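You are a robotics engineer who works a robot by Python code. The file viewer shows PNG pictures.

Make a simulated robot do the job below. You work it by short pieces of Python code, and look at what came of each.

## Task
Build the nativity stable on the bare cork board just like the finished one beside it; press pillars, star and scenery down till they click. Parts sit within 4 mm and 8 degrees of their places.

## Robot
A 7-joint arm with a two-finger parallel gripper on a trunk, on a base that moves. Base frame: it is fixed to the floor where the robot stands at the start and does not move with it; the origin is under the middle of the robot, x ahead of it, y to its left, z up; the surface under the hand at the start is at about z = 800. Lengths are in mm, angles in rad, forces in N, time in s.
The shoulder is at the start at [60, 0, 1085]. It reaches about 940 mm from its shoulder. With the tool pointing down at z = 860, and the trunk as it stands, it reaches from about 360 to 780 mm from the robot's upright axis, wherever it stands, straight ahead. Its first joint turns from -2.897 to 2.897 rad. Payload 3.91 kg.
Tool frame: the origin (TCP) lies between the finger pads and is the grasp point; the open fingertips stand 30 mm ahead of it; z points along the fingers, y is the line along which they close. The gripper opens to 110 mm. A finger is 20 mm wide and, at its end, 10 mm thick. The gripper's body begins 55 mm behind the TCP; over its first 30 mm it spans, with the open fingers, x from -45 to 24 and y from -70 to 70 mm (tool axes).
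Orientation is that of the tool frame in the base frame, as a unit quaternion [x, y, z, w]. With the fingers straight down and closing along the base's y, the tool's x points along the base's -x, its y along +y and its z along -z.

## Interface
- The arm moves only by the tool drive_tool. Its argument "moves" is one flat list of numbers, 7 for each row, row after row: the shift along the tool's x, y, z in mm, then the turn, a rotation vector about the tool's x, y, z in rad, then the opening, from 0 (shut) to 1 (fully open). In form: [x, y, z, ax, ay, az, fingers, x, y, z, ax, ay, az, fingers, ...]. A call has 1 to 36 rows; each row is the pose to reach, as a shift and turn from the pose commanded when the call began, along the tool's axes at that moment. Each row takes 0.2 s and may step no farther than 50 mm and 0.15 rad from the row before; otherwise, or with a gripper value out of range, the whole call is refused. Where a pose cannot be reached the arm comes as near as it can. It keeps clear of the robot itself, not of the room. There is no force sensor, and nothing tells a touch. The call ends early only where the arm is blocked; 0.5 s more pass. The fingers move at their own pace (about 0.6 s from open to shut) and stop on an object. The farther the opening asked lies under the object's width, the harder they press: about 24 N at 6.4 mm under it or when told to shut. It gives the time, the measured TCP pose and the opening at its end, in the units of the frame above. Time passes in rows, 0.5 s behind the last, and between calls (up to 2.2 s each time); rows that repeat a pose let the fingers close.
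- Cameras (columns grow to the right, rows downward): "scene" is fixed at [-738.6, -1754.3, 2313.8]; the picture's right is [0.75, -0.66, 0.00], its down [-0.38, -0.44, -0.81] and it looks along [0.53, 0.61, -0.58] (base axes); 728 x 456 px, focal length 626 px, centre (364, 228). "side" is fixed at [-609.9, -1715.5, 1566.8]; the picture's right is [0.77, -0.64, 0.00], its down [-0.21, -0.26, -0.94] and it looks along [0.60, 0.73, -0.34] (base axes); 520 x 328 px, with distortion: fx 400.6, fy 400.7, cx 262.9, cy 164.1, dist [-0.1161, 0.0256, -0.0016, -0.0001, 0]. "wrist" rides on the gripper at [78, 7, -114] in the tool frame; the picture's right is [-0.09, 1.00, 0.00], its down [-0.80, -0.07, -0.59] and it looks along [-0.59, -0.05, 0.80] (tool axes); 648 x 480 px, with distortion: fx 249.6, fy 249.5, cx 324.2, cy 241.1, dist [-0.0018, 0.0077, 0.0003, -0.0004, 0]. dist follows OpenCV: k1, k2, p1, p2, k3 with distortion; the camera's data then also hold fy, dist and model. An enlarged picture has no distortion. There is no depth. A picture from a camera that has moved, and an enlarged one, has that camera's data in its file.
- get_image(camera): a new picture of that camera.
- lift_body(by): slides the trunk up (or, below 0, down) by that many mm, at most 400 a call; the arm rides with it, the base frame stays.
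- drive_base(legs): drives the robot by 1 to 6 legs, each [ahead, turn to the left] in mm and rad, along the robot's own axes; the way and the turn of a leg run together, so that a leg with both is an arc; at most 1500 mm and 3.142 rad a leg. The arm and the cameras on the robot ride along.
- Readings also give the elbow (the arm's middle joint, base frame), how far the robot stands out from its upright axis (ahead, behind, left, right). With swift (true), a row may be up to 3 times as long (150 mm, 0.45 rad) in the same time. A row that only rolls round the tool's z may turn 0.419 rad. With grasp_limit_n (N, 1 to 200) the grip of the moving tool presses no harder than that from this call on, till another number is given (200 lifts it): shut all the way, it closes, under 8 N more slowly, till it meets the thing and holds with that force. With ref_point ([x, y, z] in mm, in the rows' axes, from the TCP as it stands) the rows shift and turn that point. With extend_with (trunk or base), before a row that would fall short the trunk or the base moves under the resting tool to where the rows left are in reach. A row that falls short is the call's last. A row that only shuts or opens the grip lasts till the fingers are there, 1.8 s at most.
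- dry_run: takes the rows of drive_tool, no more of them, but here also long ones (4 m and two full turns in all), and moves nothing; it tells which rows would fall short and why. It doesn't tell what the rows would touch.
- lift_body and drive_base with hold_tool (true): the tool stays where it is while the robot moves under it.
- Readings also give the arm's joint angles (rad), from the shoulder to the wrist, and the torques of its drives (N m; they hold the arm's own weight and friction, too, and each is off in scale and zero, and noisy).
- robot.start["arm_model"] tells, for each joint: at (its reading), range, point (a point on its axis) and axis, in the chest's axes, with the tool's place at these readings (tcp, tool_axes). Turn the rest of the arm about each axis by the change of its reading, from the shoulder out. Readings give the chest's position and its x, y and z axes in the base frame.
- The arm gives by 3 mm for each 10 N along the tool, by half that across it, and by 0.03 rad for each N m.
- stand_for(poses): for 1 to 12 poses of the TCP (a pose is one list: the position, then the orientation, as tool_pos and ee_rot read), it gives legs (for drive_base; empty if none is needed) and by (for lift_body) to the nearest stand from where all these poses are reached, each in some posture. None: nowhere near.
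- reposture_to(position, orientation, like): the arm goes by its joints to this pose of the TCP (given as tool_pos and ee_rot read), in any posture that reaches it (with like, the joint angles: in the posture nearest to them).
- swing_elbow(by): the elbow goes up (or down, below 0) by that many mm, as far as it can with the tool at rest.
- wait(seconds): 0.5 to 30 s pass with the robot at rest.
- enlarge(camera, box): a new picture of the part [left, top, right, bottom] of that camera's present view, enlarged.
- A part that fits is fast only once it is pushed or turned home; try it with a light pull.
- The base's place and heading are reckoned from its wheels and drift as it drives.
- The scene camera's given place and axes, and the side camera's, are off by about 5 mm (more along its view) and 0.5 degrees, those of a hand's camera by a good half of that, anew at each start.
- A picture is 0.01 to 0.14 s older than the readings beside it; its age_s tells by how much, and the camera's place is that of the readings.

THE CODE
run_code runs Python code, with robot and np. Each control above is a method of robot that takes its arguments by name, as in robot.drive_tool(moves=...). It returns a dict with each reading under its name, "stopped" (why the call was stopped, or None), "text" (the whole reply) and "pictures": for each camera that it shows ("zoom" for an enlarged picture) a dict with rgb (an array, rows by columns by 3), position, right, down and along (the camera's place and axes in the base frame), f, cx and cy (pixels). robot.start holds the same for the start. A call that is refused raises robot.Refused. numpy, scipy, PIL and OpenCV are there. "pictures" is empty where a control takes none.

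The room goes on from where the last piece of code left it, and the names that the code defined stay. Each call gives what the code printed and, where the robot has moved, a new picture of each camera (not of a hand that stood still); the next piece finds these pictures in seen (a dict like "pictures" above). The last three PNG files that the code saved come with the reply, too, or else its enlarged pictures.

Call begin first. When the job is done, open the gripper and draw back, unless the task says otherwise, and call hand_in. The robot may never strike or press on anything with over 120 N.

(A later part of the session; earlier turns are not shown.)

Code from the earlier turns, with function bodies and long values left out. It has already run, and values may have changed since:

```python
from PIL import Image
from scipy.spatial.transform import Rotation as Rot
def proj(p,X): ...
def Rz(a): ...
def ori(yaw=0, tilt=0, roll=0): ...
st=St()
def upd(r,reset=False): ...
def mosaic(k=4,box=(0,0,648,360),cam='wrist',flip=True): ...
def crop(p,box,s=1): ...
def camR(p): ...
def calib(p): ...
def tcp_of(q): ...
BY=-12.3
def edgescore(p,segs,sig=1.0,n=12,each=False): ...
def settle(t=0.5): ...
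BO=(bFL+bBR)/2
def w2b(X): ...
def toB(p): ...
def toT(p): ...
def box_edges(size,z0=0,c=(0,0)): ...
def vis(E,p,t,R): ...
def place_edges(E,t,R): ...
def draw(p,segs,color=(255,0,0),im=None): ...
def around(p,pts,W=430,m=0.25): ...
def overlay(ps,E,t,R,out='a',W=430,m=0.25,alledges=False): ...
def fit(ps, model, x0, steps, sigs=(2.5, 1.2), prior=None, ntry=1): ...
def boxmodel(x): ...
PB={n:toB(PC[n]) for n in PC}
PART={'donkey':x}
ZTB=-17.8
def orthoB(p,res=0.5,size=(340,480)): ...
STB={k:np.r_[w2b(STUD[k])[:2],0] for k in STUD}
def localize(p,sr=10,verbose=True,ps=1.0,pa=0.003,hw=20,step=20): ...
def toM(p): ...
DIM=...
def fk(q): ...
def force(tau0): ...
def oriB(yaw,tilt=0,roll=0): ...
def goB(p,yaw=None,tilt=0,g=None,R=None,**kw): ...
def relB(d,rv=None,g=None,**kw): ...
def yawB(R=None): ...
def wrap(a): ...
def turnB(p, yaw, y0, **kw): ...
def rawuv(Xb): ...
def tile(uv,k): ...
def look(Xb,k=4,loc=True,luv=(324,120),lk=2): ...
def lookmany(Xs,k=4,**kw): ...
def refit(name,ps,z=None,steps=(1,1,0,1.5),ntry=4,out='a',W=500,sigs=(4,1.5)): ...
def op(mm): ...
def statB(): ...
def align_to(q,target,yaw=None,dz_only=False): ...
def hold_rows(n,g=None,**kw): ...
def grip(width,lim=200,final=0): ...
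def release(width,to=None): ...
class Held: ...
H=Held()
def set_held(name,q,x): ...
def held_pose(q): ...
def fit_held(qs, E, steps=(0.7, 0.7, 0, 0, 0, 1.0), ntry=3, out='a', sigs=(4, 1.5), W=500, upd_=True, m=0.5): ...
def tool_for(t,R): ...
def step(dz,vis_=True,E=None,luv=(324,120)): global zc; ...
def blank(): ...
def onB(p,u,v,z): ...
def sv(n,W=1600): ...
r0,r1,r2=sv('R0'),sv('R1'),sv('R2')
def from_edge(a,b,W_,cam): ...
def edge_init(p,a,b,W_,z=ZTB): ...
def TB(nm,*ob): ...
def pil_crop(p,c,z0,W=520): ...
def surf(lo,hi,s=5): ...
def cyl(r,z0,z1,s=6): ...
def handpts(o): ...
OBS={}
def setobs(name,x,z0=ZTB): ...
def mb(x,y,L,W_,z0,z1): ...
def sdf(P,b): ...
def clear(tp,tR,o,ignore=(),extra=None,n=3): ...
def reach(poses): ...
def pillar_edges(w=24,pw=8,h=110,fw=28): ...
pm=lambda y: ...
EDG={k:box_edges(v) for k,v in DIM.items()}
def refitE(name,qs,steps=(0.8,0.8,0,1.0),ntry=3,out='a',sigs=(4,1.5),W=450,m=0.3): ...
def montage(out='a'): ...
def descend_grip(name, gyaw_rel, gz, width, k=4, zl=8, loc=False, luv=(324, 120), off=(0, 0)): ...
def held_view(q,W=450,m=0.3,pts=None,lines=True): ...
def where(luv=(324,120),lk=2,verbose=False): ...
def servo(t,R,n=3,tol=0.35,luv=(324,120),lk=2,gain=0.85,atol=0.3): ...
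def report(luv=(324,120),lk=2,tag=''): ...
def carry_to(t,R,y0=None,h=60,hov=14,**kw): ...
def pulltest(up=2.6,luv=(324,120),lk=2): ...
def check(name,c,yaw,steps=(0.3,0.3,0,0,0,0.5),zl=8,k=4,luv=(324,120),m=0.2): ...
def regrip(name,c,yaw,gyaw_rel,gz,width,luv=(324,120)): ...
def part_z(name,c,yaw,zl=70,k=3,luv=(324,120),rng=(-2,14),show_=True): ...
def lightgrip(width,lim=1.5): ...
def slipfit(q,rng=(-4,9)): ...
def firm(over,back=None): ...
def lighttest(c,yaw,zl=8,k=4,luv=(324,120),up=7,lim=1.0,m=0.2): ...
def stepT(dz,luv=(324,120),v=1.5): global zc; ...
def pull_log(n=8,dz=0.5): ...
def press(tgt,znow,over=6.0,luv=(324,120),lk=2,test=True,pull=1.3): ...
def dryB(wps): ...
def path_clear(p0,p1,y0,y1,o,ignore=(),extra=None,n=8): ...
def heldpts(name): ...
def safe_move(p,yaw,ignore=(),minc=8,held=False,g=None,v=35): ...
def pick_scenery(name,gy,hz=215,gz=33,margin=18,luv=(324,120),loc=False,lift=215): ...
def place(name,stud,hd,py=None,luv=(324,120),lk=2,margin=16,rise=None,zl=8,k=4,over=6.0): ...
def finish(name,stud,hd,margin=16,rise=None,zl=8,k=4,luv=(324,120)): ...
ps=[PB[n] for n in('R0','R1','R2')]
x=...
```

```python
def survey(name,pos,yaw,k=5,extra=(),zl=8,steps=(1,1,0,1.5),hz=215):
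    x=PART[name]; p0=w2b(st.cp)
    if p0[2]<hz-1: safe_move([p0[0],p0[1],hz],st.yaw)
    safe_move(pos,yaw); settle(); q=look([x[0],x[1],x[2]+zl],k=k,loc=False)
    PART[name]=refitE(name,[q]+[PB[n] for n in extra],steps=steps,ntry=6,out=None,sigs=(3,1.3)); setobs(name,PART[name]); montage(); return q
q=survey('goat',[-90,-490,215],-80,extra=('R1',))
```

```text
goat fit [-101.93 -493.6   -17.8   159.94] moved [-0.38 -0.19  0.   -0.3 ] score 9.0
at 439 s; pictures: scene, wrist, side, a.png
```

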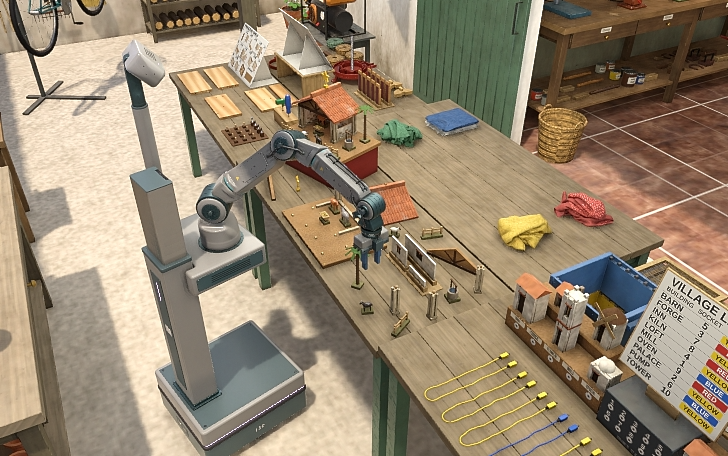

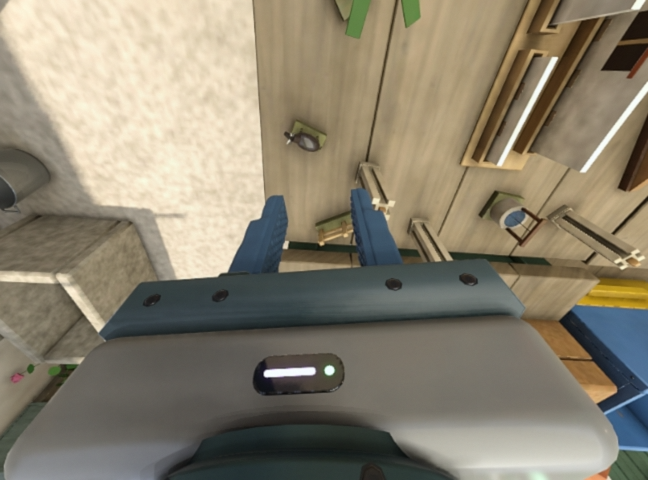

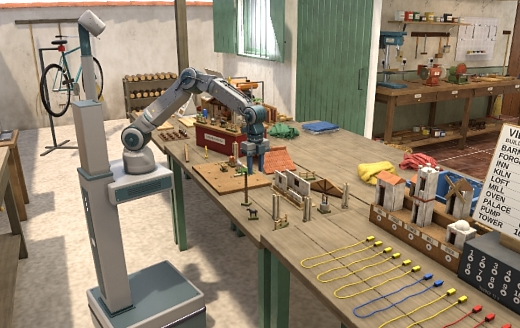

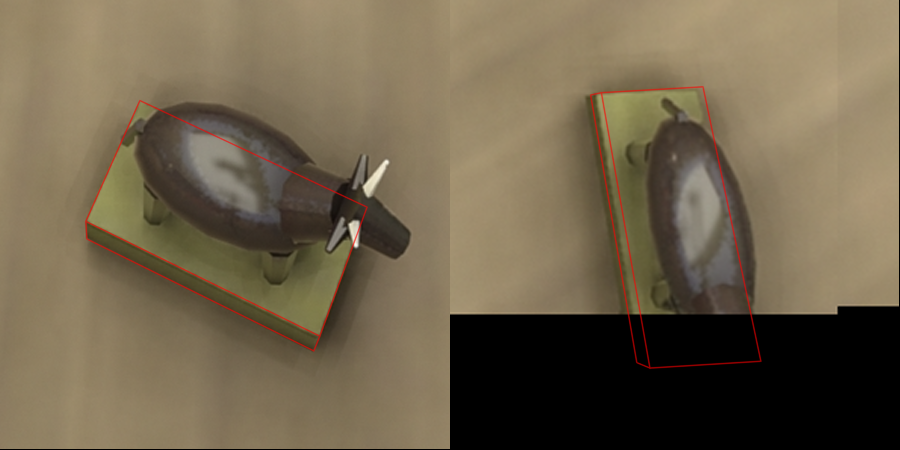

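```python
pick_scenery('goat',-20,margin=20)
```

```text
goat fit [-102.7  -493.47  -17.8   159.94] moved [-0.77  0.13  0.    0.  ] score 5.7
align [ -1.8  -1.4 -70.5] -0.01
goat fit [-102.47 -492.89  -17.8   159.94] moved [-0.54  0.71  0.    0.  ] score 5.2
align [-1.1 -0.3 -3. ] -0.06
grip: opening 21.2
goat fit [-102.84 -493.6   -17.8   159.91] moved [-0.37 -0.72  0.    0.  ] score 5.2
in tool [-0.76 -0.05 32.58]
slip -0.1
TCP_b [-102.7 -493.5  212.8] cmd [-104.9 -495.3  215. ] rot err [ 0.22 -0.06 -0.03] open 21.2 q [ 0.9   0.71 -0.4   1.35  0.28  1.14 -0.77]
at 456 s; pictures: scene, wrist, side, a.png
```

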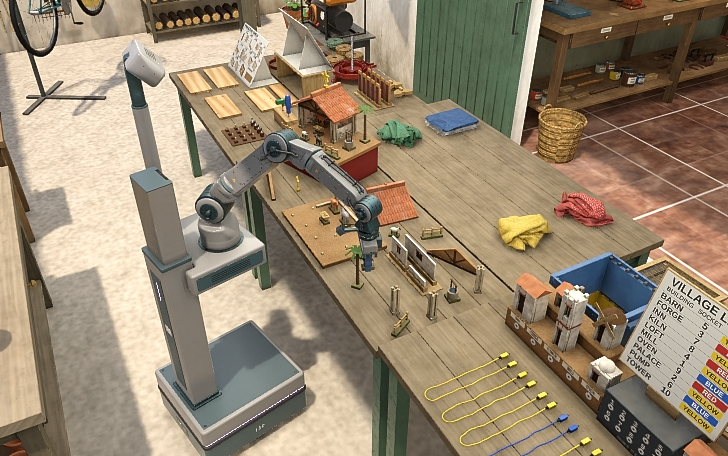

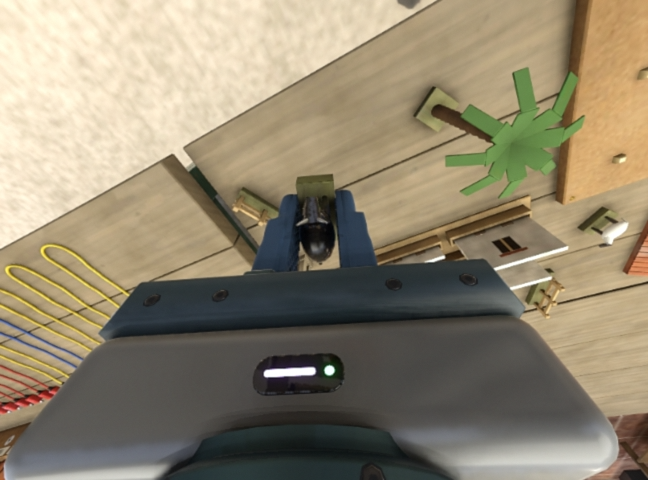

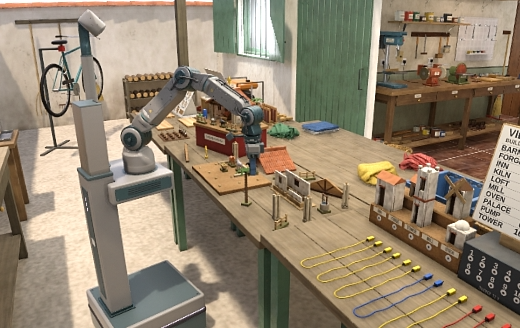

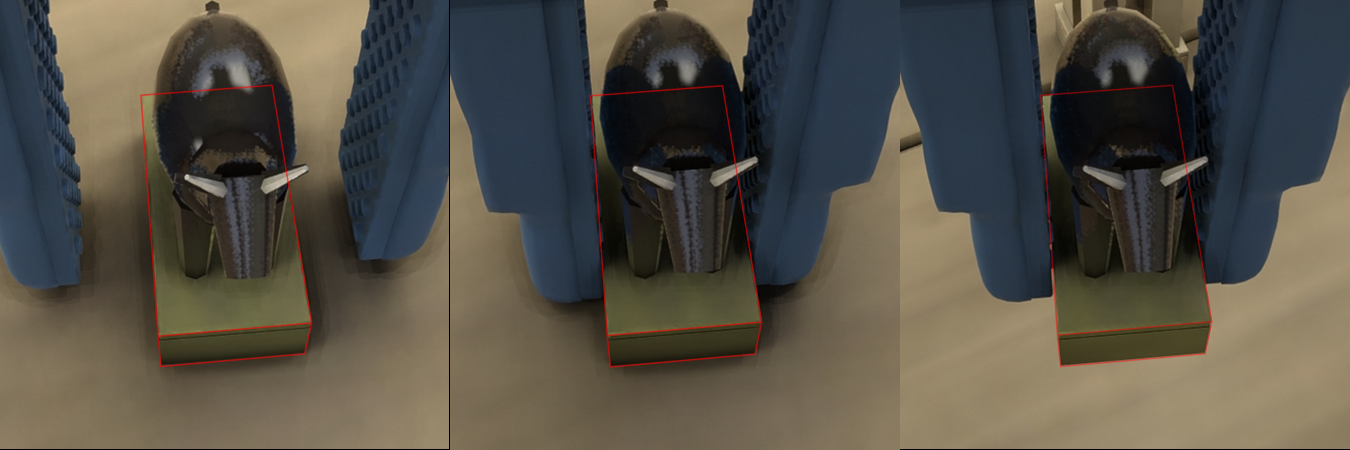

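```python
safe_move([-100,-490,235],-20,held=True); safe_move([-90,-150,235],-60,held=True)
print(place('goat','goat',90,py=-90,over=4.2))
```

```text
clear [('sills', 56.7), ('manger', 60.2), ('donkey', 77.6)]
  n 90 error [-1.4   0.33 -1.69] [-0.03 -0.06  0.03]
  n 87 error [-0.22 -0.5  -0.1 ] [-0.03 -0.17  0.04]
  n 89 error [-0.26 -0.49 -0.16] [ 0.01 -0.16  0.04]
engaged part [-92.15 -39.19   4.43] rpy [ 0.11  0.11 89.97] open 21.2 n 82
pressed part [-91.89 -39.88   0.35] rpy [ 0.16  0.09 89.97] open 21.2 n 81
   F [-0.8 -1.   8.3]
pulled  part [-91.9  -39.87   0.34] rpy [ 0.18  0.04 89.97] open 21.2 n 80
   pull F -2.1, rose -0.01 -> CLICKED
   F [-1.8 -0.4  9.7]
   rest F [-2.9 -0.1  4.3]
loc n 80 res mm 0.04 d [-0.23  0.14 -0.22] [-0.04  0.05  0.04]
slip 0.2
released: opening 38.3
loc n 153 res mm 0.03 d [-0.22 -0.91 -0.29] [-0.06 -0.    0.04]
goat off its place by [-0.07 -0.01  0.    0.    0.   -0.36] score 5.4
True
at 480 s; pictures: scene, wrist, side, a.png
```

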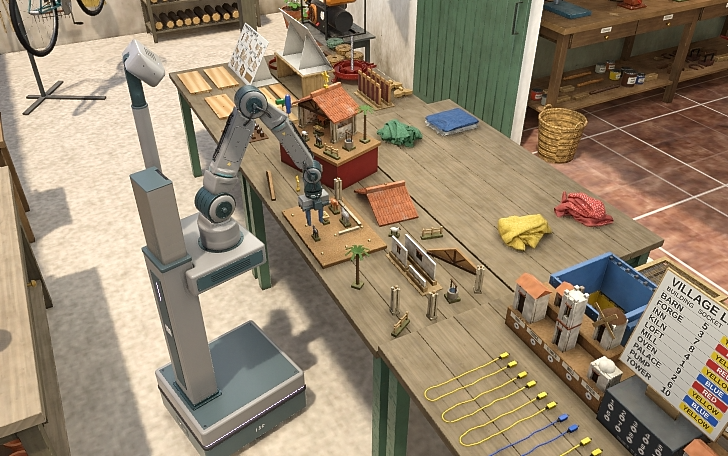

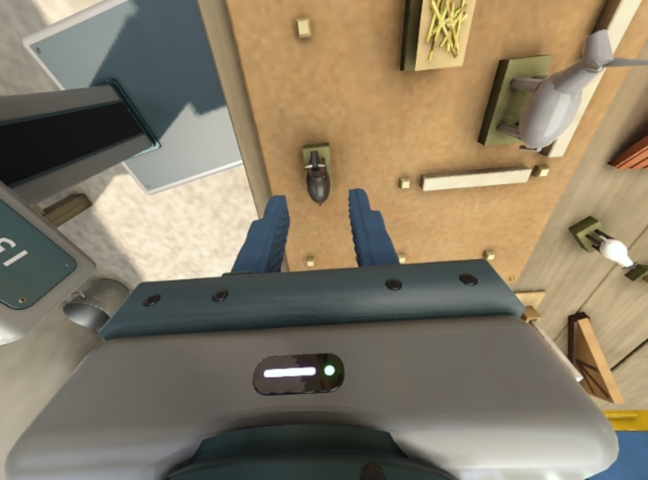

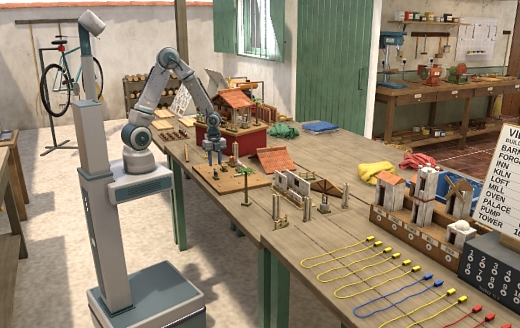

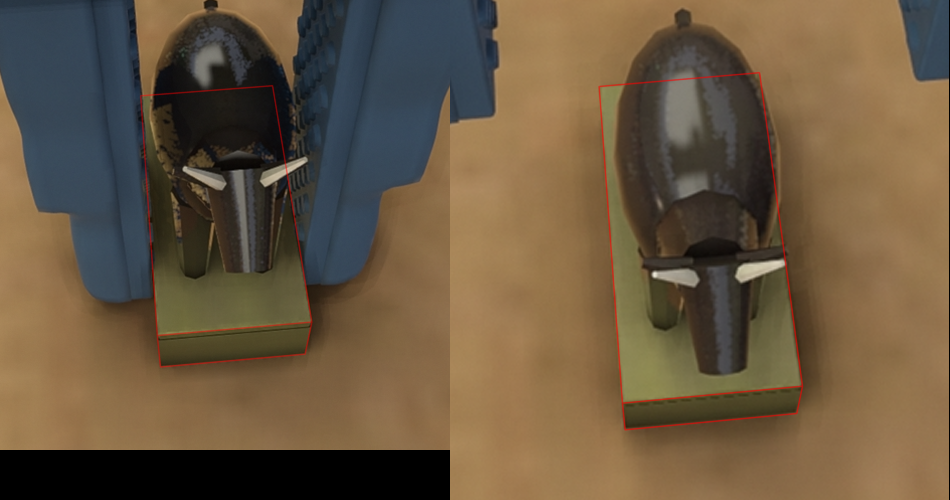

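```python
safe_move([-92,-40,260],-90); safe_move([-60,-100,340],0,g=1.0)
upd(robot.lift_body(by=50),True); print(st.r['trunk travel left (down, up)'],w2b(st.p))
def baseB():
    x,y,h=st.r['robot x, y, heading']; return w2b([x,y,0])[:2],np.degrees(h)-BY
def drive_to(xy,hd,back=False):
    p,h=baseB(); d=np.array(xy,float)-p; a=np.degrees(np.arctan2(d[1],d[0])); L=np.linalg.norm(d)
    if back: a=wrap(a+180); L=-L
    legs=[[0,np.radians(wrap(a-h))],[L,0],[0,np.radians(wrap(hd-a))]]; print(legs)
    r=robot.drive_base(legs=[[float(a),float(b)] for a,b in legs]); upd(r,True); print(r['stopped'],baseB()); st.yaw=yawB()
print(baseB())
drive_to([-415,-315],0); statB()
```

```text
[-580.0, 30.0] [ -58.397 -100.834  389.53 ]
(array([-516.83 ,  -22.394]), np.float64(12.185408440973836))
[[0, np.float64(-1.4485690047727586)], [np.float64(309.81874306295964), 0], [0, np.float64(1.2358935067774564)]]
None (array([-411.4  , -315.359]), np.float64(1.872168128619018))
TCP_b [  27.2 -473.1  389.2] cmd [  27.2 -473.1  389.2] rot err [0. 0. 0.] open 109.9 q [-0.01  0.1  -0.47  1.87  0.05  1.19 -0.27]
at 495 s; pictures: scene, wrist, side
```

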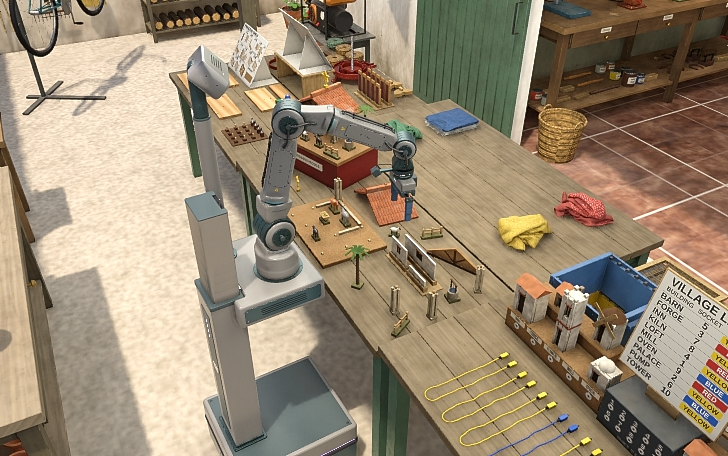

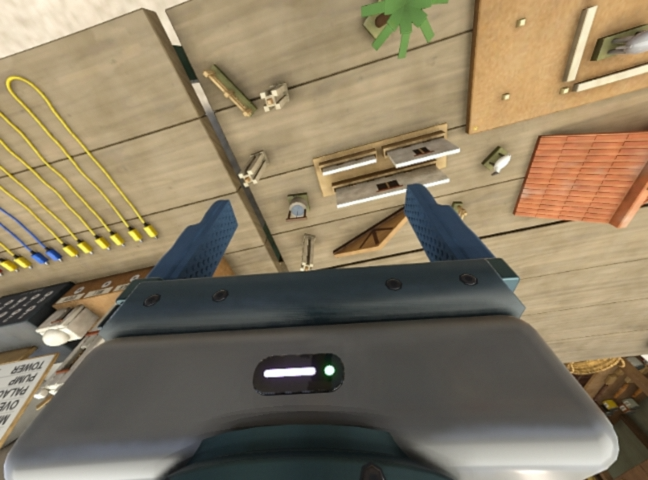

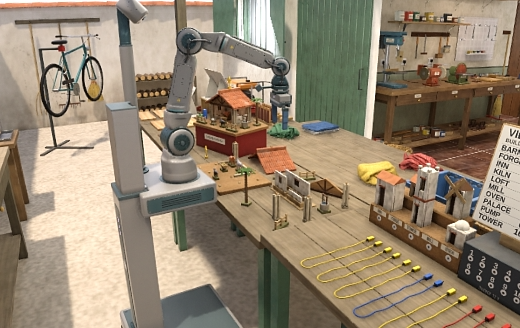

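```python
def reloc_pair(sr=60):
    settle(); p=calib(mosaic(2,(0,0,648,240))); l=localize(p,sr=sr,ps=30,pa=0.05)
    assert l['loc']>30
    l2=dict(l); l2['frame']='B'; l=localize(l2,ps=30,pa=0.05)
    return p,l
def update_board(pairs):
    global BO,BY
    ys=[np.degrees(Rot.from_matrix(camR(p)@camR(l).T).as_rotvec()) for p,l in pairs]; print(np.array(ys))
    by=np.mean([y[2] for y in ys]); bo=np.array([p['position']-Rz(by)@l['position'] for p,l in pairs]); print(bo,'was',BO,BY)
    BY=by; BO=bo.mean(0)
pairs=[]
safe_move([0,-100,260],10); pairs.append(reloc_pair()); update_board(pairs)
safe_move([0,0,230],60); pairs.append(reloc_pair(10))
safe_move([40,-80,230],-40); pairs.append(reloc_pair(10)); update_board(pairs); print(baseB()); statB(); blank()
```

```text
loc n 601 res mm 0.04 d [-0.56 -1.55  0.12] [0.05 0.   0.52]
loc n 601 res mm 0.04 d [0.01 0.   0.  ] [-0.  0. -0.]
[[ -0.051   0.002 -12.818]]
[[513.968 -83.83  817.447]] was [512.337 -84.321 817.57 ] -12.3
loc n 411 res mm 0.04 d [ 0.06  0.11 -0.56] [ 0.04  0.06 -0.06]
loc n 412 res mm 0.04 d [0. 0. 0.] [-0.  0.  0.]
loc n 376 res mm 0.03 d [ 0.89  0.68 -0.27] [-0.03  0.19 -0.11]
loc n 376 res mm 0.03 d [ 0.  0. -0.] [-0.  0. -0.]
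[[ -0.051   0.002 -12.818]
 [ -0.044  -0.057 -12.754]
 [  0.013  -0.194 -12.707]]
[[513.882 -83.727 817.447]
 [513.829 -83.863 818.002]
 [512.93  -84.28  817.721]] was [513.968 -83.83  817.447] -12.818408607644843
(array([-409.956, -319.272]), np.float64(2.33190170756259))
TCP_b [ 38.8 -79.7 229.7] cmd [ 40.3 -79.8 229.7] rot err [-0.15 -0.05  0.1 ] open 109.9 q [-0.7   0.4  -0.23  1.95  0.12  0.8   1.14]
at 505 s; pictures: scene, wrist, side, a.png
```

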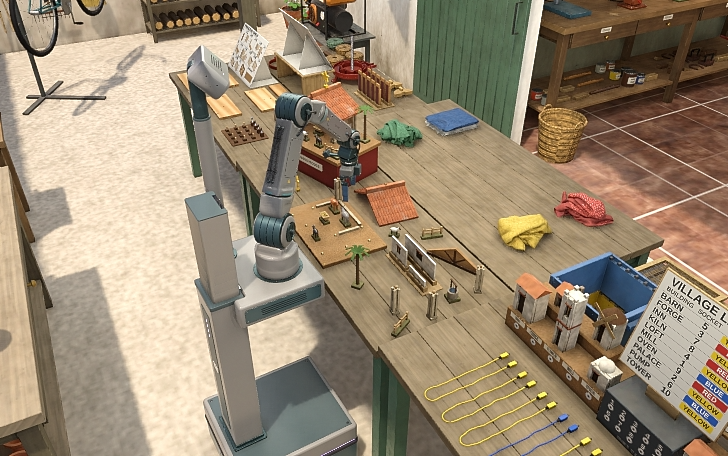

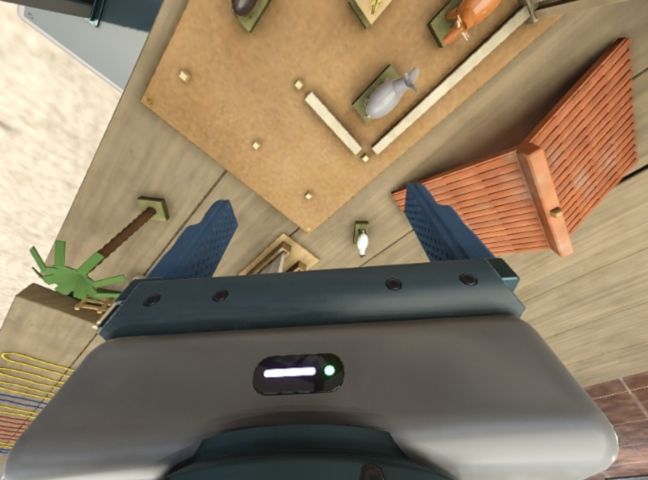

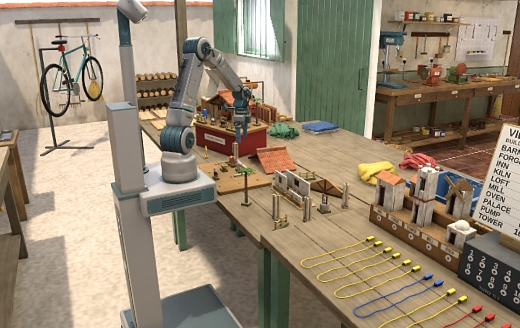

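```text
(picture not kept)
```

```python
q=survey('sheep',[170,-130,215],10,extra=('R0','R1'))
pick_scenery('sheep',-46,margin=20,loc=True,luv=(324,60))
```

```text
sheep fit [ 204.81 -149.86  -17.8   -45.2 ] moved [0.34 0.19 0.   0.93] score 20.6
loc n 26 res mm 0.03 d [-0.86 -1.12  0.43] [-0.07  0.15 -0.16]
sheep fit [ 205.06 -149.78  -17.8   -45.2 ] moved [0.26 0.09 0.   0.  ] score 5.9
align [  2.8   1.  -65.3] 0.71
localize: few matches 0
sheep fit [ 204.75 -148.86  -17.8   -45.2 ] moved [-0.05  1.    0.    0.  ] score 3.4
align [-2.9 -1.2 -0.3] 0.05
grip: opening 21.2
localize: few matches 3
sheep fit [ 204.12 -150.22  -17.8   -45.21] moved [-0.64 -1.36  0.    0.  ] score 4.1
in tool [ 1.   -0.1  34.15]
slip -3.0
TCP_b [ 204.  -148.4  215.6] cmd [ 204.7 -150.1  215. ] rot err [-0.3   0.17 -0.05] open 21.2 q [-0.43  0.7  -0.26  1.48  0.19  0.99  0.95]
at 528 s; pictures: scene, wrist, side, a.png
```

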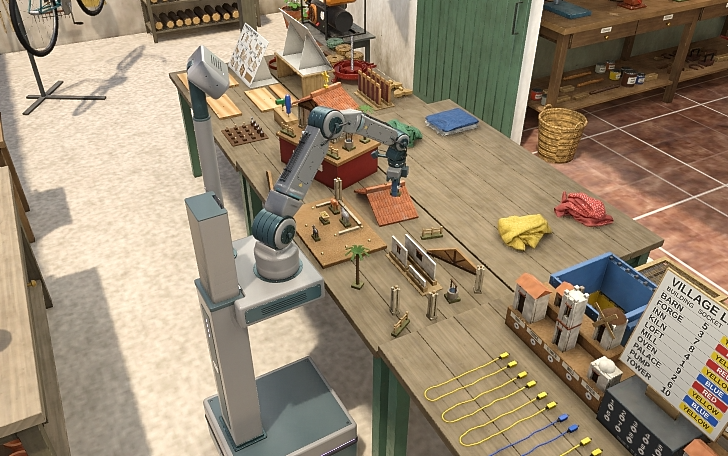

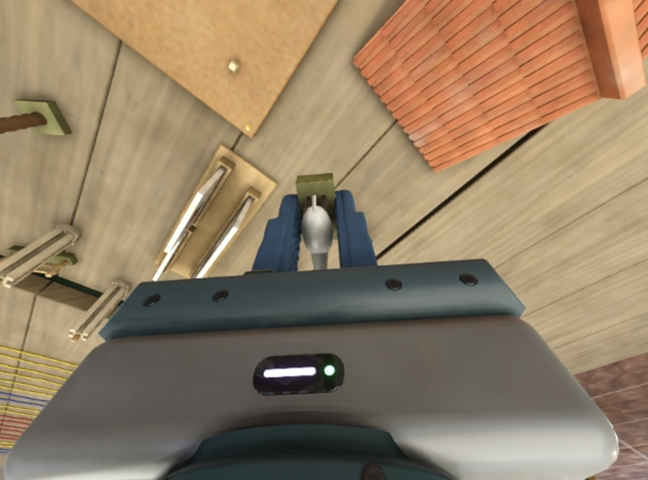

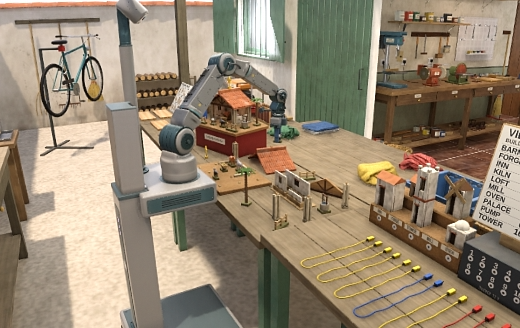

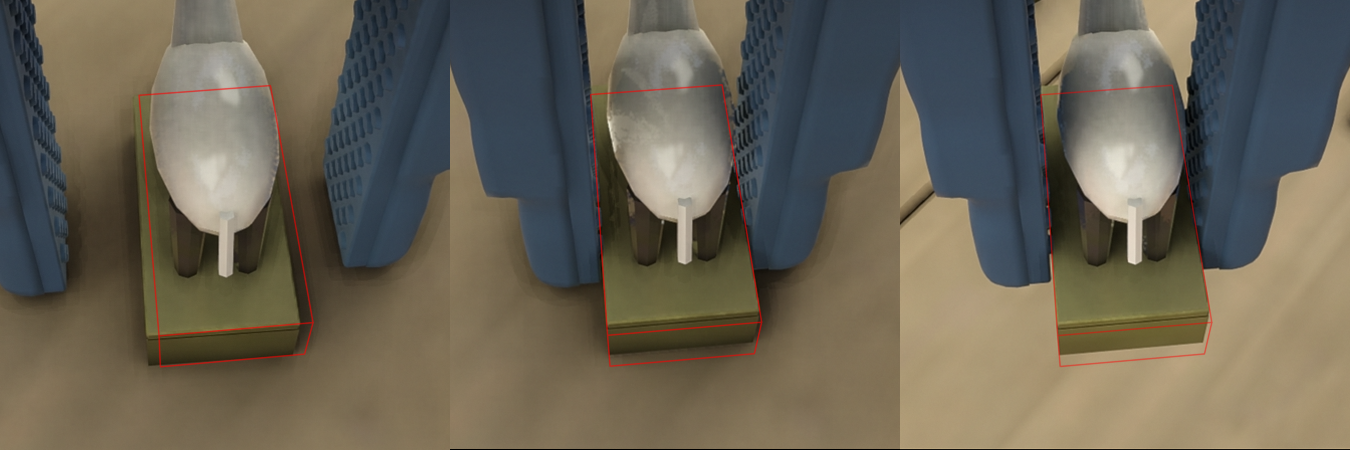

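```python
def gridfit(qs,E,t,R,rng=4,stp=0.5,sig=2.0,axes=None):
    axes=np.eye(3)[:2] if axes is None else np.array(axes)
    g=np.arange(-rng,rng+1e-6,stp); offs=np.stack(np.meshgrid(*[g]*len(axes)),-1).reshape(-1,len(axes))@axes
    wt=np.sqrt(np.minimum(np.linalg.norm(E[:,0]-E[:,1],axis=1),60)/30); sc=np.zeros(len(offs))
    for p in qs:
        u=proj(p,place_edges(E,t,R).reshape(-1,3)); lo=u.min(0)-80; hi=u.max(0)+80; q=crop(p,(lo[0],lo[1],hi[0],hi[1]),1)
        v=vis(E,q,t,R); sg=place_edges(E,t,R)[v]; allsg=(sg[None]+offs[:,None,None,:]).reshape(-1,2,3)
        sc+=(edgescore(q,allsg,sig,16,True).reshape(len(offs),-1)*wt[v]).sum(1)
    return offs[np.argmax(sc)]
def refitE(name,qs,steps=(0.8,0.8,0,1.0),ntry=2,out='a',sigs=(2.0,1.3),W=450,m=0.3,rng=4):
    x=PART[name].copy(); E=EDG[name]; model=lambda y:(E,np.array(y[:3]),Rz(y[3]))
    x0=x[:4].copy(); x0[:3]+=gridfit(qs,*model(x0),rng=rng)
    y,s_=fit(qs,model,x0,np.array(steps)*[0.5,0.5,1,1],ntry=ntry,sigs=sigs); print(name,'fit',y.round(2),'moved',(y-x[:4]).round(2),'score %.1f'%s_); x[:4]=y
    im=overlay(qs,*model(y),out=out,W=W,m=m); st.ims.append(im); return x
def refit_held(q,rng=4):
    t,R=held_pose(q); tp,tR=tcp_of(q); o=gridfit([q],H.E,t,R,rng=rng,stp=0.1,axes=[tR[:,0]]); H.t=H.t+tR.T@o; print('held now',H.t.round(2))
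H.t[2]=33.7; H.t[1]=0
q=look(w2b(st.p)-[0,0,25],loc=False); refit_held(q); st.ims=[held_view(q)]; montage()
```

```text
held now [-0.5  0.  33.7]
at 528 s; pictures: a.png
```

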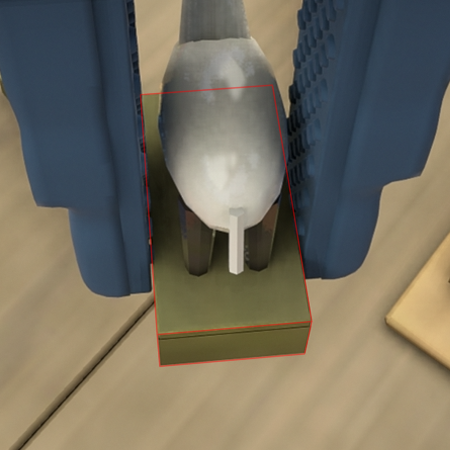

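```python
print(place('sheep','sheep',-90,py=-90,over=4.8))
```

```text
clear [('manger', 27.7), ('goat', 37.4), ('donkey', 77.0)]
  n 83 error [-0.24  1.21 -3.35] [-0.23  0.   -0.03]
  n 81 error [ 0.46 -0.2   0.42] [ 0.21 -0.22 -0.03]
  n 83 error [-0.19  0.18  0.72] [ 0.02  0.43 -0.05]
engaged part [-91.63  55.6    4.78] rpy [  0.47  -0.02 -89.97] open 21.2 n 73
pressed part [-91.86  54.87  -0.24] rpy [  0.35   0.01 -89.94] open 21.2 n 67
   F [1.1 0.1 8.2]
pulled  part [-91.87  54.86  -0.24] rpy [  0.34  -0.02 -89.96] open 21.2 n 67
   pull F -1.5, rose -0.00 -> CLICKED
   F [ 0.7 -0.5  8.2]
   rest F [ 0.2 -1.   3.5]
loc n 67 res mm 0.03 d [-1.41  0.01  0.53] [-0.01 -0.13 -0.01]
slip 0.3
released: opening 38.3
loc n 114 res mm 0.04 d [-0.51 -0.59 -0.2 ] [-0.01 -0.01 -0.1 ]
sheep off its place by [ 0.04 -0.11  0.    0.    0.    0.41] score 5.7
True
at 551 s; pictures: scene, wrist, side, a.png
```

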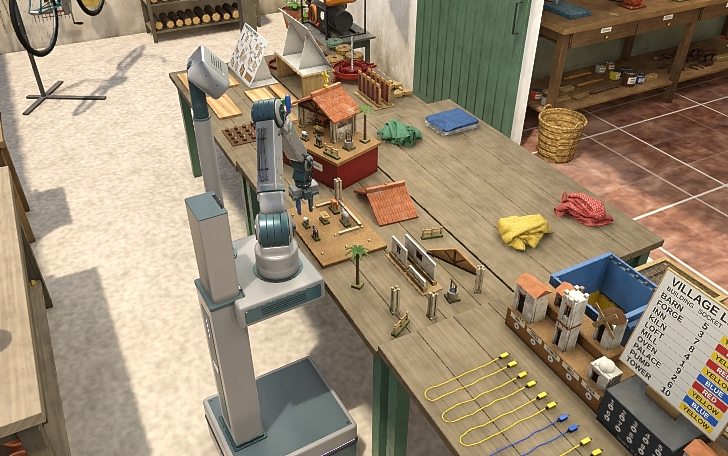

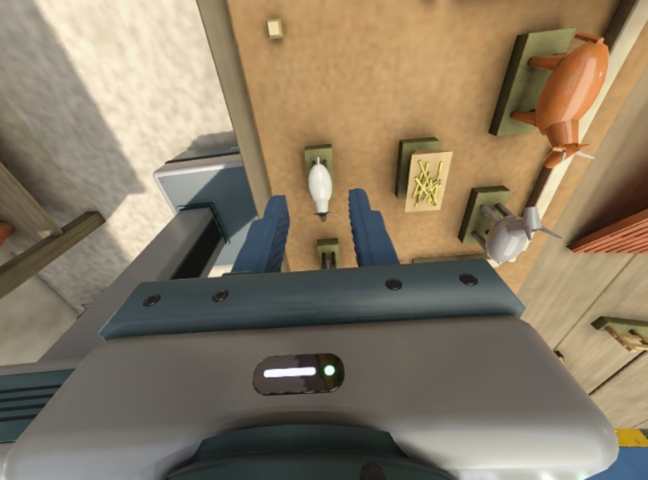

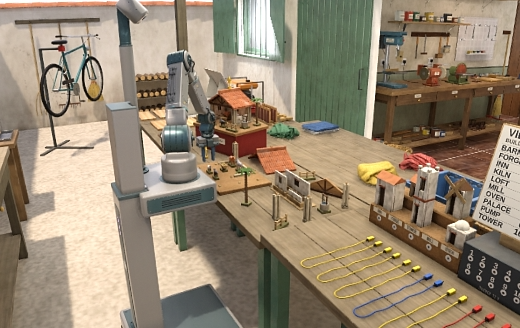

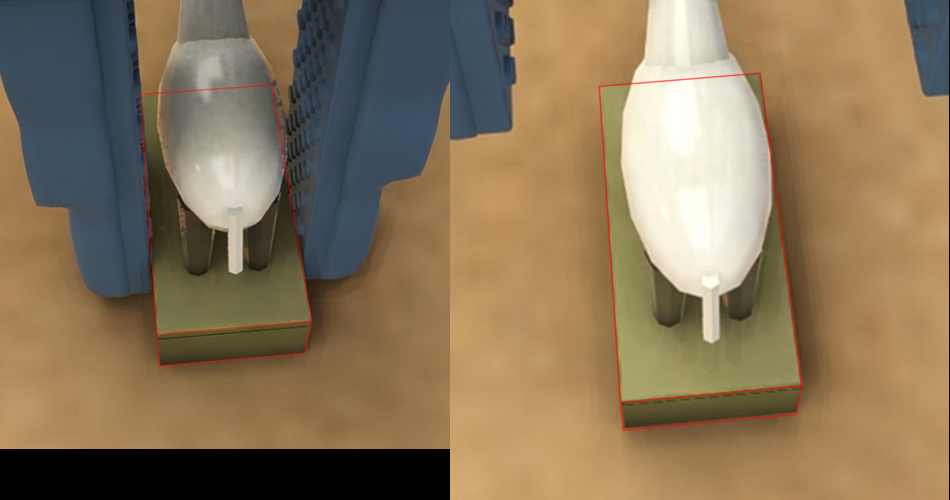

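```python
safe_move([-90,55,215],-90); safe_move([50,-100,230],-20)
X=TB('table2 corner top',(r0,1598,557),(r1,1415,718)); TB('t2 corner b',(r0,1585,565),(r1,1372,720)); TB('t2 plank',(r0,1355,355),(r1,1185,441))
PART['P2'][:4]=[-16,-536,ZTB,0]; PART['P3'][:4]=[82,-619,ZTB,0]; PART['P4'][:4]=[305,-579,ZTB,-26]; PART['well'][:4]=[200,-572,ZTB,82.5]
for k in('P2','P3','P4','well'): setobs(k,PART[k])
for k,gys,gz in(('fence2',(-15,165),33),('fence1',(28,-152),33),('well',(82,-8,-98),33),('P2',(0,90,-90),95),('P3',(0,90,-90),95),('P4',(-26,64),95)):
    x=PART[k]
    for gy in gys:
        print(k,gy,clear([x[0],x[1],ZTB+gz],ori(gy),DIM[k][1]+18,(k,'table')),end=' ')
        dryB([([x[0]*0.8,x[1]*0.8,230],ori(gy/2)),([x[0],x[1],190],ori(gy)),([x[0],x[1],ZTB+gz],ori(gy))])
for k,gys in(('fenceR',(90,-90)),('fenceL',(90,-90)),('well',(0,90,-90))):
    for gy in gys:
        print(k,gy,clear(STB[k]+[0,0,33],ori(gy),50,('board','table')),end=' '); dryB([(STB[k]+[0,0,200],ori(gy)),(STB[k]+[0,0,28],ori(gy))])
```

```text
table2 corner top [-171.6 -704.2  -14.9] [[2.8, 1.4], [-2.6, -2.4]]
t2 corner b [-163.3 -674.    -0.3] [[-5.2, -2.9], [4.6, 4.7]]
t2 plank [ -19.1 -673.    28.6] [[0.4, 0.3], [-0.4, -0.5]]
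fence2 -15 [('gableR', 32.5), ('roof', 93.0), ('wallB', 96.6)] every row is in reach
fence2 165 [('gableR', 32.5), ('roof', 93.0), ('wallB', 103.4)] would fall short: row 2, 3 (row 2: joint 7 at its end (1 is at the shoulder); short by 2.0 mm and 0.087 rad; another posture of the arm reaches the last pose; with extend_with the robot looks for a place from which the rows are in reach)
fence1 28 [('P2', 14.5), ('table2', 17.2), ('P3', 52.6)] every row is in reach
fence1 -152 [('P2', 16.9), ('table2', 17.2), ('P3', 23.3)] every row is in reach
well 82 [('P4', 31.3), ('rack', 39.6), ('wallB', 40.5)] every row is in reach
well -8 [('rack', 8.9), ('wallB', 30.7), ('P4', 42.3)] every row is in reach
well -98 [('P4', 31.3), ('rack', 39.6), ('wallB', 45.6)] every row is in reach
P2 0 [('fence1', 20.3), ('P3', 60.8), ('palm', 71.3)] every row is in reach
P2 90 [('fence1', 43.8), ('P3', 59.9), ('palm', 78.5)] every row is in reach
P2 -90 [('fence1', 43.8), ('palm', 44.3), ('P3', 59.9)] every row is in reach
P3 0 [('table2', 25.6), ('P2', 67.5), ('fence1', 69.5)] every row is in reach
P3 90 [('fence1', 46.6), ('table2', 51.0), ('well', 57.2)] every row is in reach
P3 -90 [('fence1', 46.6), ('table2', 51.0), ('well', 57.2)] every row is in reach
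P4 -26 [('gableR', 31.3), ('well', 60.6), ('table2', 62.5)] every row is in reach
P4 64 [('well', 42.8), ('gableR', 55.0), ('table2', 75.1)] every row is in reach
fenceR 90 [('goat', 42.4), ('palm', 59.6), ('sills', 97.9)] every row is in reach
fenceR -90 [('goat', 56.8), ('sills', 97.9), ('palm', 103.1)] every row is in reach
fenceL 90 [('sheep', 54.6), ('sills', 70.5), ('manger', 74.4)] every row is in reach
fenceL -90 [('sheep', 44.3), ('sills', 70.5), ('manger', 74.4)] every row is in reach
well 0 [('sills', 43.7), ('donkey', 56.5), ('goat', 58.8)] every row is in reach
well 90 [('palm', 51.3), ('goat', 58.3), ('donkey', 63.3)] every row is in reach
well -90 [('goat', 62.9), ('donkey', 64.8), ('sills', 73.3)] every row is in reach
at 555 s; pictures: scene, wrist, side
```

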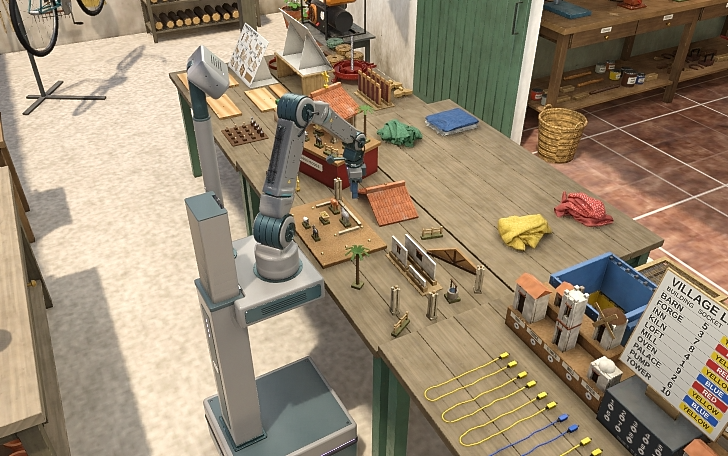

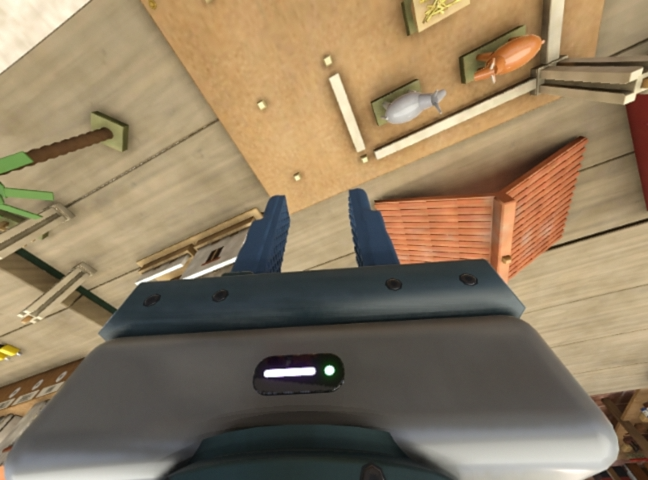

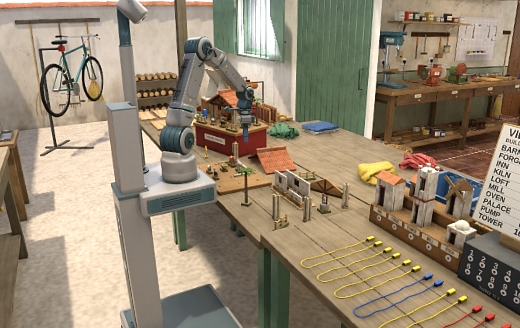

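```python
OBS['table2']=[(200,-1193,0,900,1040,-60,32)]
q=survey('fence2',[290,-215,215],25,extra=('R0','R2'),k=4,steps=(1,1,0,0.7))
pick_scenery('fence2',-15,margin=22,hz=200,lift=200)
```

```text
fence2 fit [ 336.49 -227.55  -17.8   -14.76] moved [0.77 0.23 0.   0.29] score 23.2
fence2 fit [ 337.28 -227.02  -17.8   -14.76] moved [0.79 0.53 0.   0.  ] score 6.3
align [  0.9   1.6 -66.4] 0.1
fence2 fit [ 339.07 -228.8   -17.8   -14.76] moved [ 2.59 -1.25  0.    0.  ] score 3.9
align [ 2.5 -1.9 -2.7] 0.04
grip: opening 19.3
fence2 fit [ 341.41 -228.84  -17.8   -14.88] moved [ 2.33 -0.04  0.    0.  ] score 4.3
in tool [-2.98 -0.22 34.28]
slip 0.5
TCP_b [ 339.1 -228.   199. ] cmd [ 339.9 -227.9  200. ] rot err [-0.   -0.   -0.04] open 19.3 q [-0.16  1.06 -0.18  0.81  0.16  1.28  0.33]
at 573 s; pictures: scene, wrist, side, a.png
```

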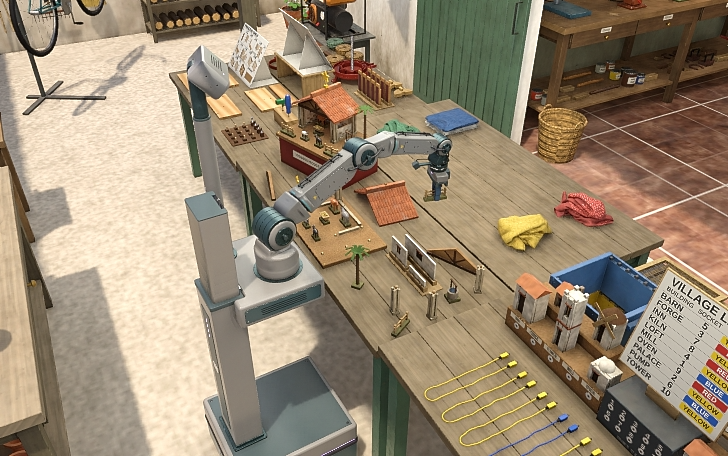

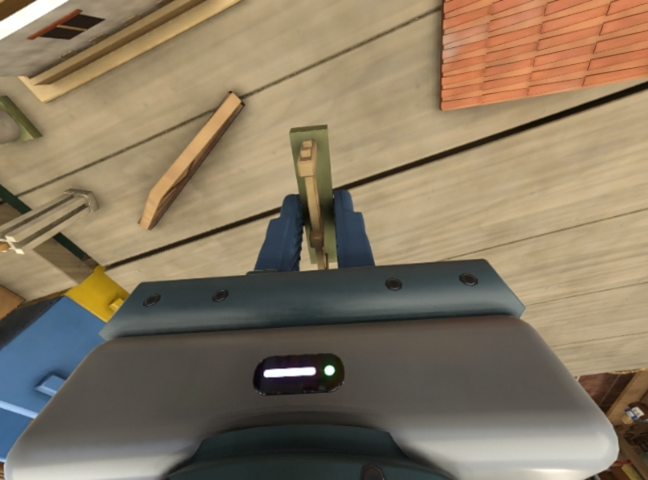

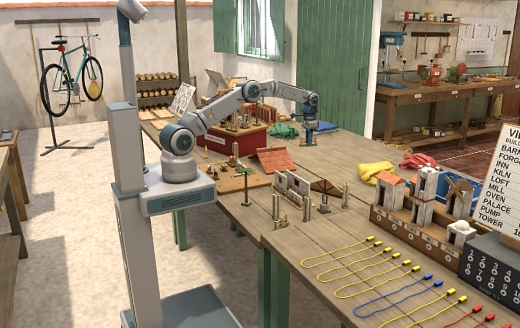

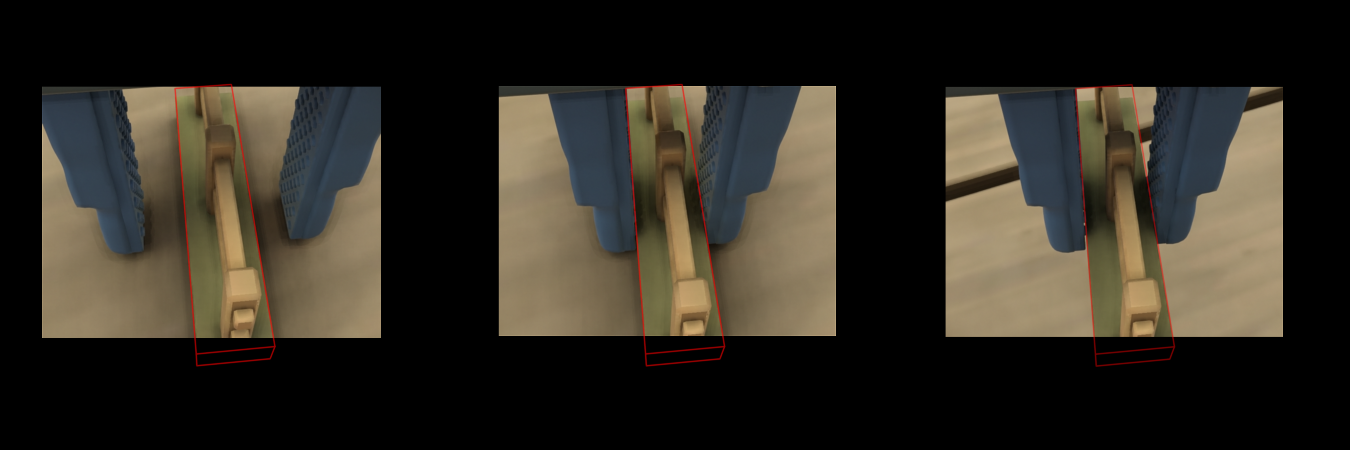

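```python
H.t[:]=[2,0,33.8]
def hpt(v): return w2b(st.p)+(Rz(BY).T@st.R)@np.array(v,float)
q=look(hpt([18,0,28]),k=2.8,loc=False); refit_held(q,5); st.ims=[held_view(q,700,0.1)]; montage()
```

```text
held now [ 2.9 -0.  33.8]
at 573 s; pictures: a.png
```

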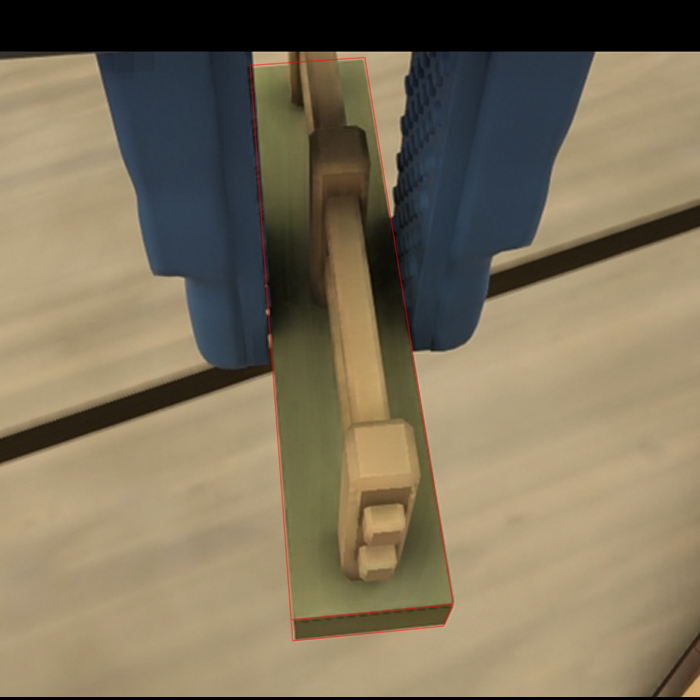

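```python
safe_move([150,-100,215],20,held=True)
print(place('fence2','fenceL',90,py=90,over=5.2,k=2.6))
```

```text
clear [('sheep', 57.5), ('manger', 77.0), ('sills', 77.6)]
  n 53 error [-0.33  0.75 -2.22] [ 0.2   0.03 -0.1 ]
  n 57 error [ 0.92 -0.31 -0.54] [-0.2   0.27  0.38]
  n 56 error [ 0.02 -0.05 -0.11] [-0.04 -0.4  -0.11]
engaged part [-112.3   150.16    3.98] rpy [ 0.43  0.13 90.06] open 19.3 n 44
pressed part [-112.17  149.83    0.42] rpy [ 0.23  0.06 90.13] open 19.3 n 44
   F [-3.1  0.2  9.6]
pulled  part [-112.18  149.82    0.43] rpy [ 0.26  0.07 90.13] open 19.3 n 43
   pull F -2.8, rose 0.01 -> CLICKED
   F [-3.1 -0.7  9. ]
   rest F [-2.2 -2.1  6.2]
loc n 44 res mm 0.03 d [-1.16  0.08  0.01] [-0.13 -0.04 -0.17]
slip 0.4
released: opening 35.5
loc n 97 res mm 0.03 d [-0.37  1.13 -0.1 ] [-0.11 -0.06 -0.32]
fence2 off its place by [-0.08  0.03  0.    0.    0.    0.19] score 6.3
True
at 598 s; pictures: scene, wrist, side, a.png
```

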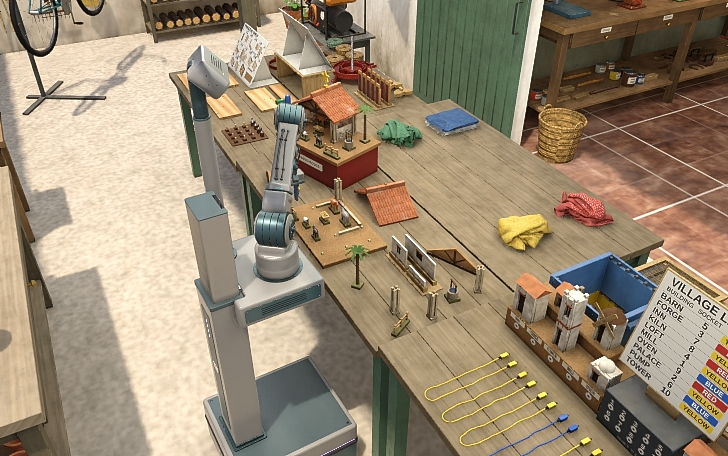

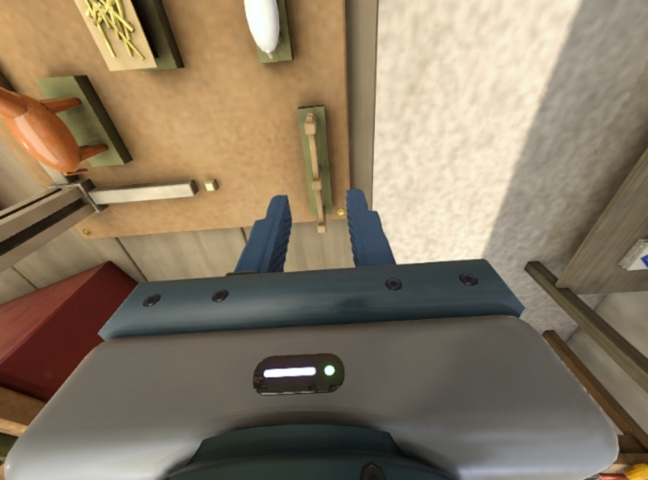

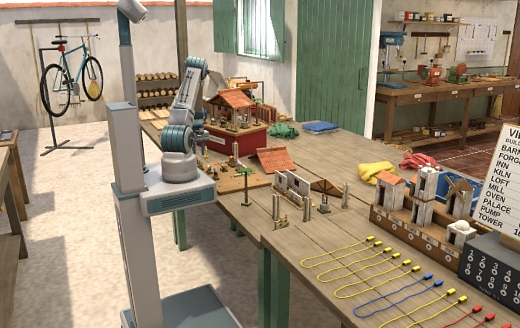

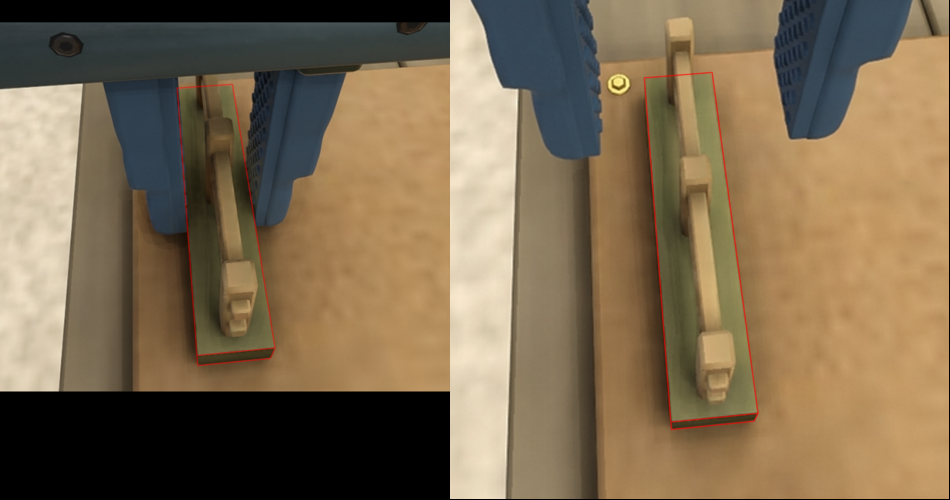

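```python
safe_move([-110,150,235],90); safe_move([60,-250,250],20,g=op(100)); safe_move([150,-530,240],-10); settle(); statB()
qs=lookmany([[200,-572,10],[82,-619,40],[305,-579,40]],k=4,loc=False); PB['w1'],PB['p3a'],PB['p4a']=qs
safe_move([20,-560,240],-60); settle()
qs=lookmany([[-16,-536,40],[-40,-616,0],[82,-619,40]],k=4,loc=False); PB['p2a'],PB['f1a'],PB['p3b']=qs
for k,nn in dict(well=('w1','R1','R2'),P2=('p2a','R0','R1'),P3=('p3a','p3b','R0'),P4=('p4a','R1'),fence1=('f1a','R1')).items():
    PART[k]=refitE(k,[PB[n] for n in nn],steps=(1,1,0,2),ntry=5,out=None,W=300,m=0.12,rng=6); setobs(k,PART[k])
a=np.hstack(st.ims[:2]); b=np.hstack(st.ims[2:]); a=np.pad(a,((0,0),(0,b.shape[1]-a.shape[1]),(0,0))); st.ims=[]; Image.fromarray(np.vstack([a,b])).save('a.png')
```

```text
TCP_b [ 151.4 -530.6  240.9] cmd [ 150. -530.  240.] rot err [-0.16 -0.2  -0.2 ] open 100.4 q [ 0.22  0.58 -0.32  1.62  0.21  0.97 -0.39]
well fit [ 198.18 -570.7   -17.8    81.71] moved [-1.82  1.3   0.   -0.79] score 22.8
P2 fit [ -16.88 -535.81  -17.8    -5.31] moved [-0.88  0.19  0.   -5.31] score 34.6
P3 fit [  84.95 -617.8   -17.8     4.38] moved [2.95 1.2  0.   4.38] score 37.6
P4 fit [ 300.71 -576.61  -17.8   -23.61] moved [-4.29  2.39  0.    2.39] score 18.9
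fence1 fit [ -39.06 -613.26  -17.8    28.05] moved [1.66 3.29 0.   0.2 ] score 14.4
at 608 s; pictures: scene, wrist, side
```

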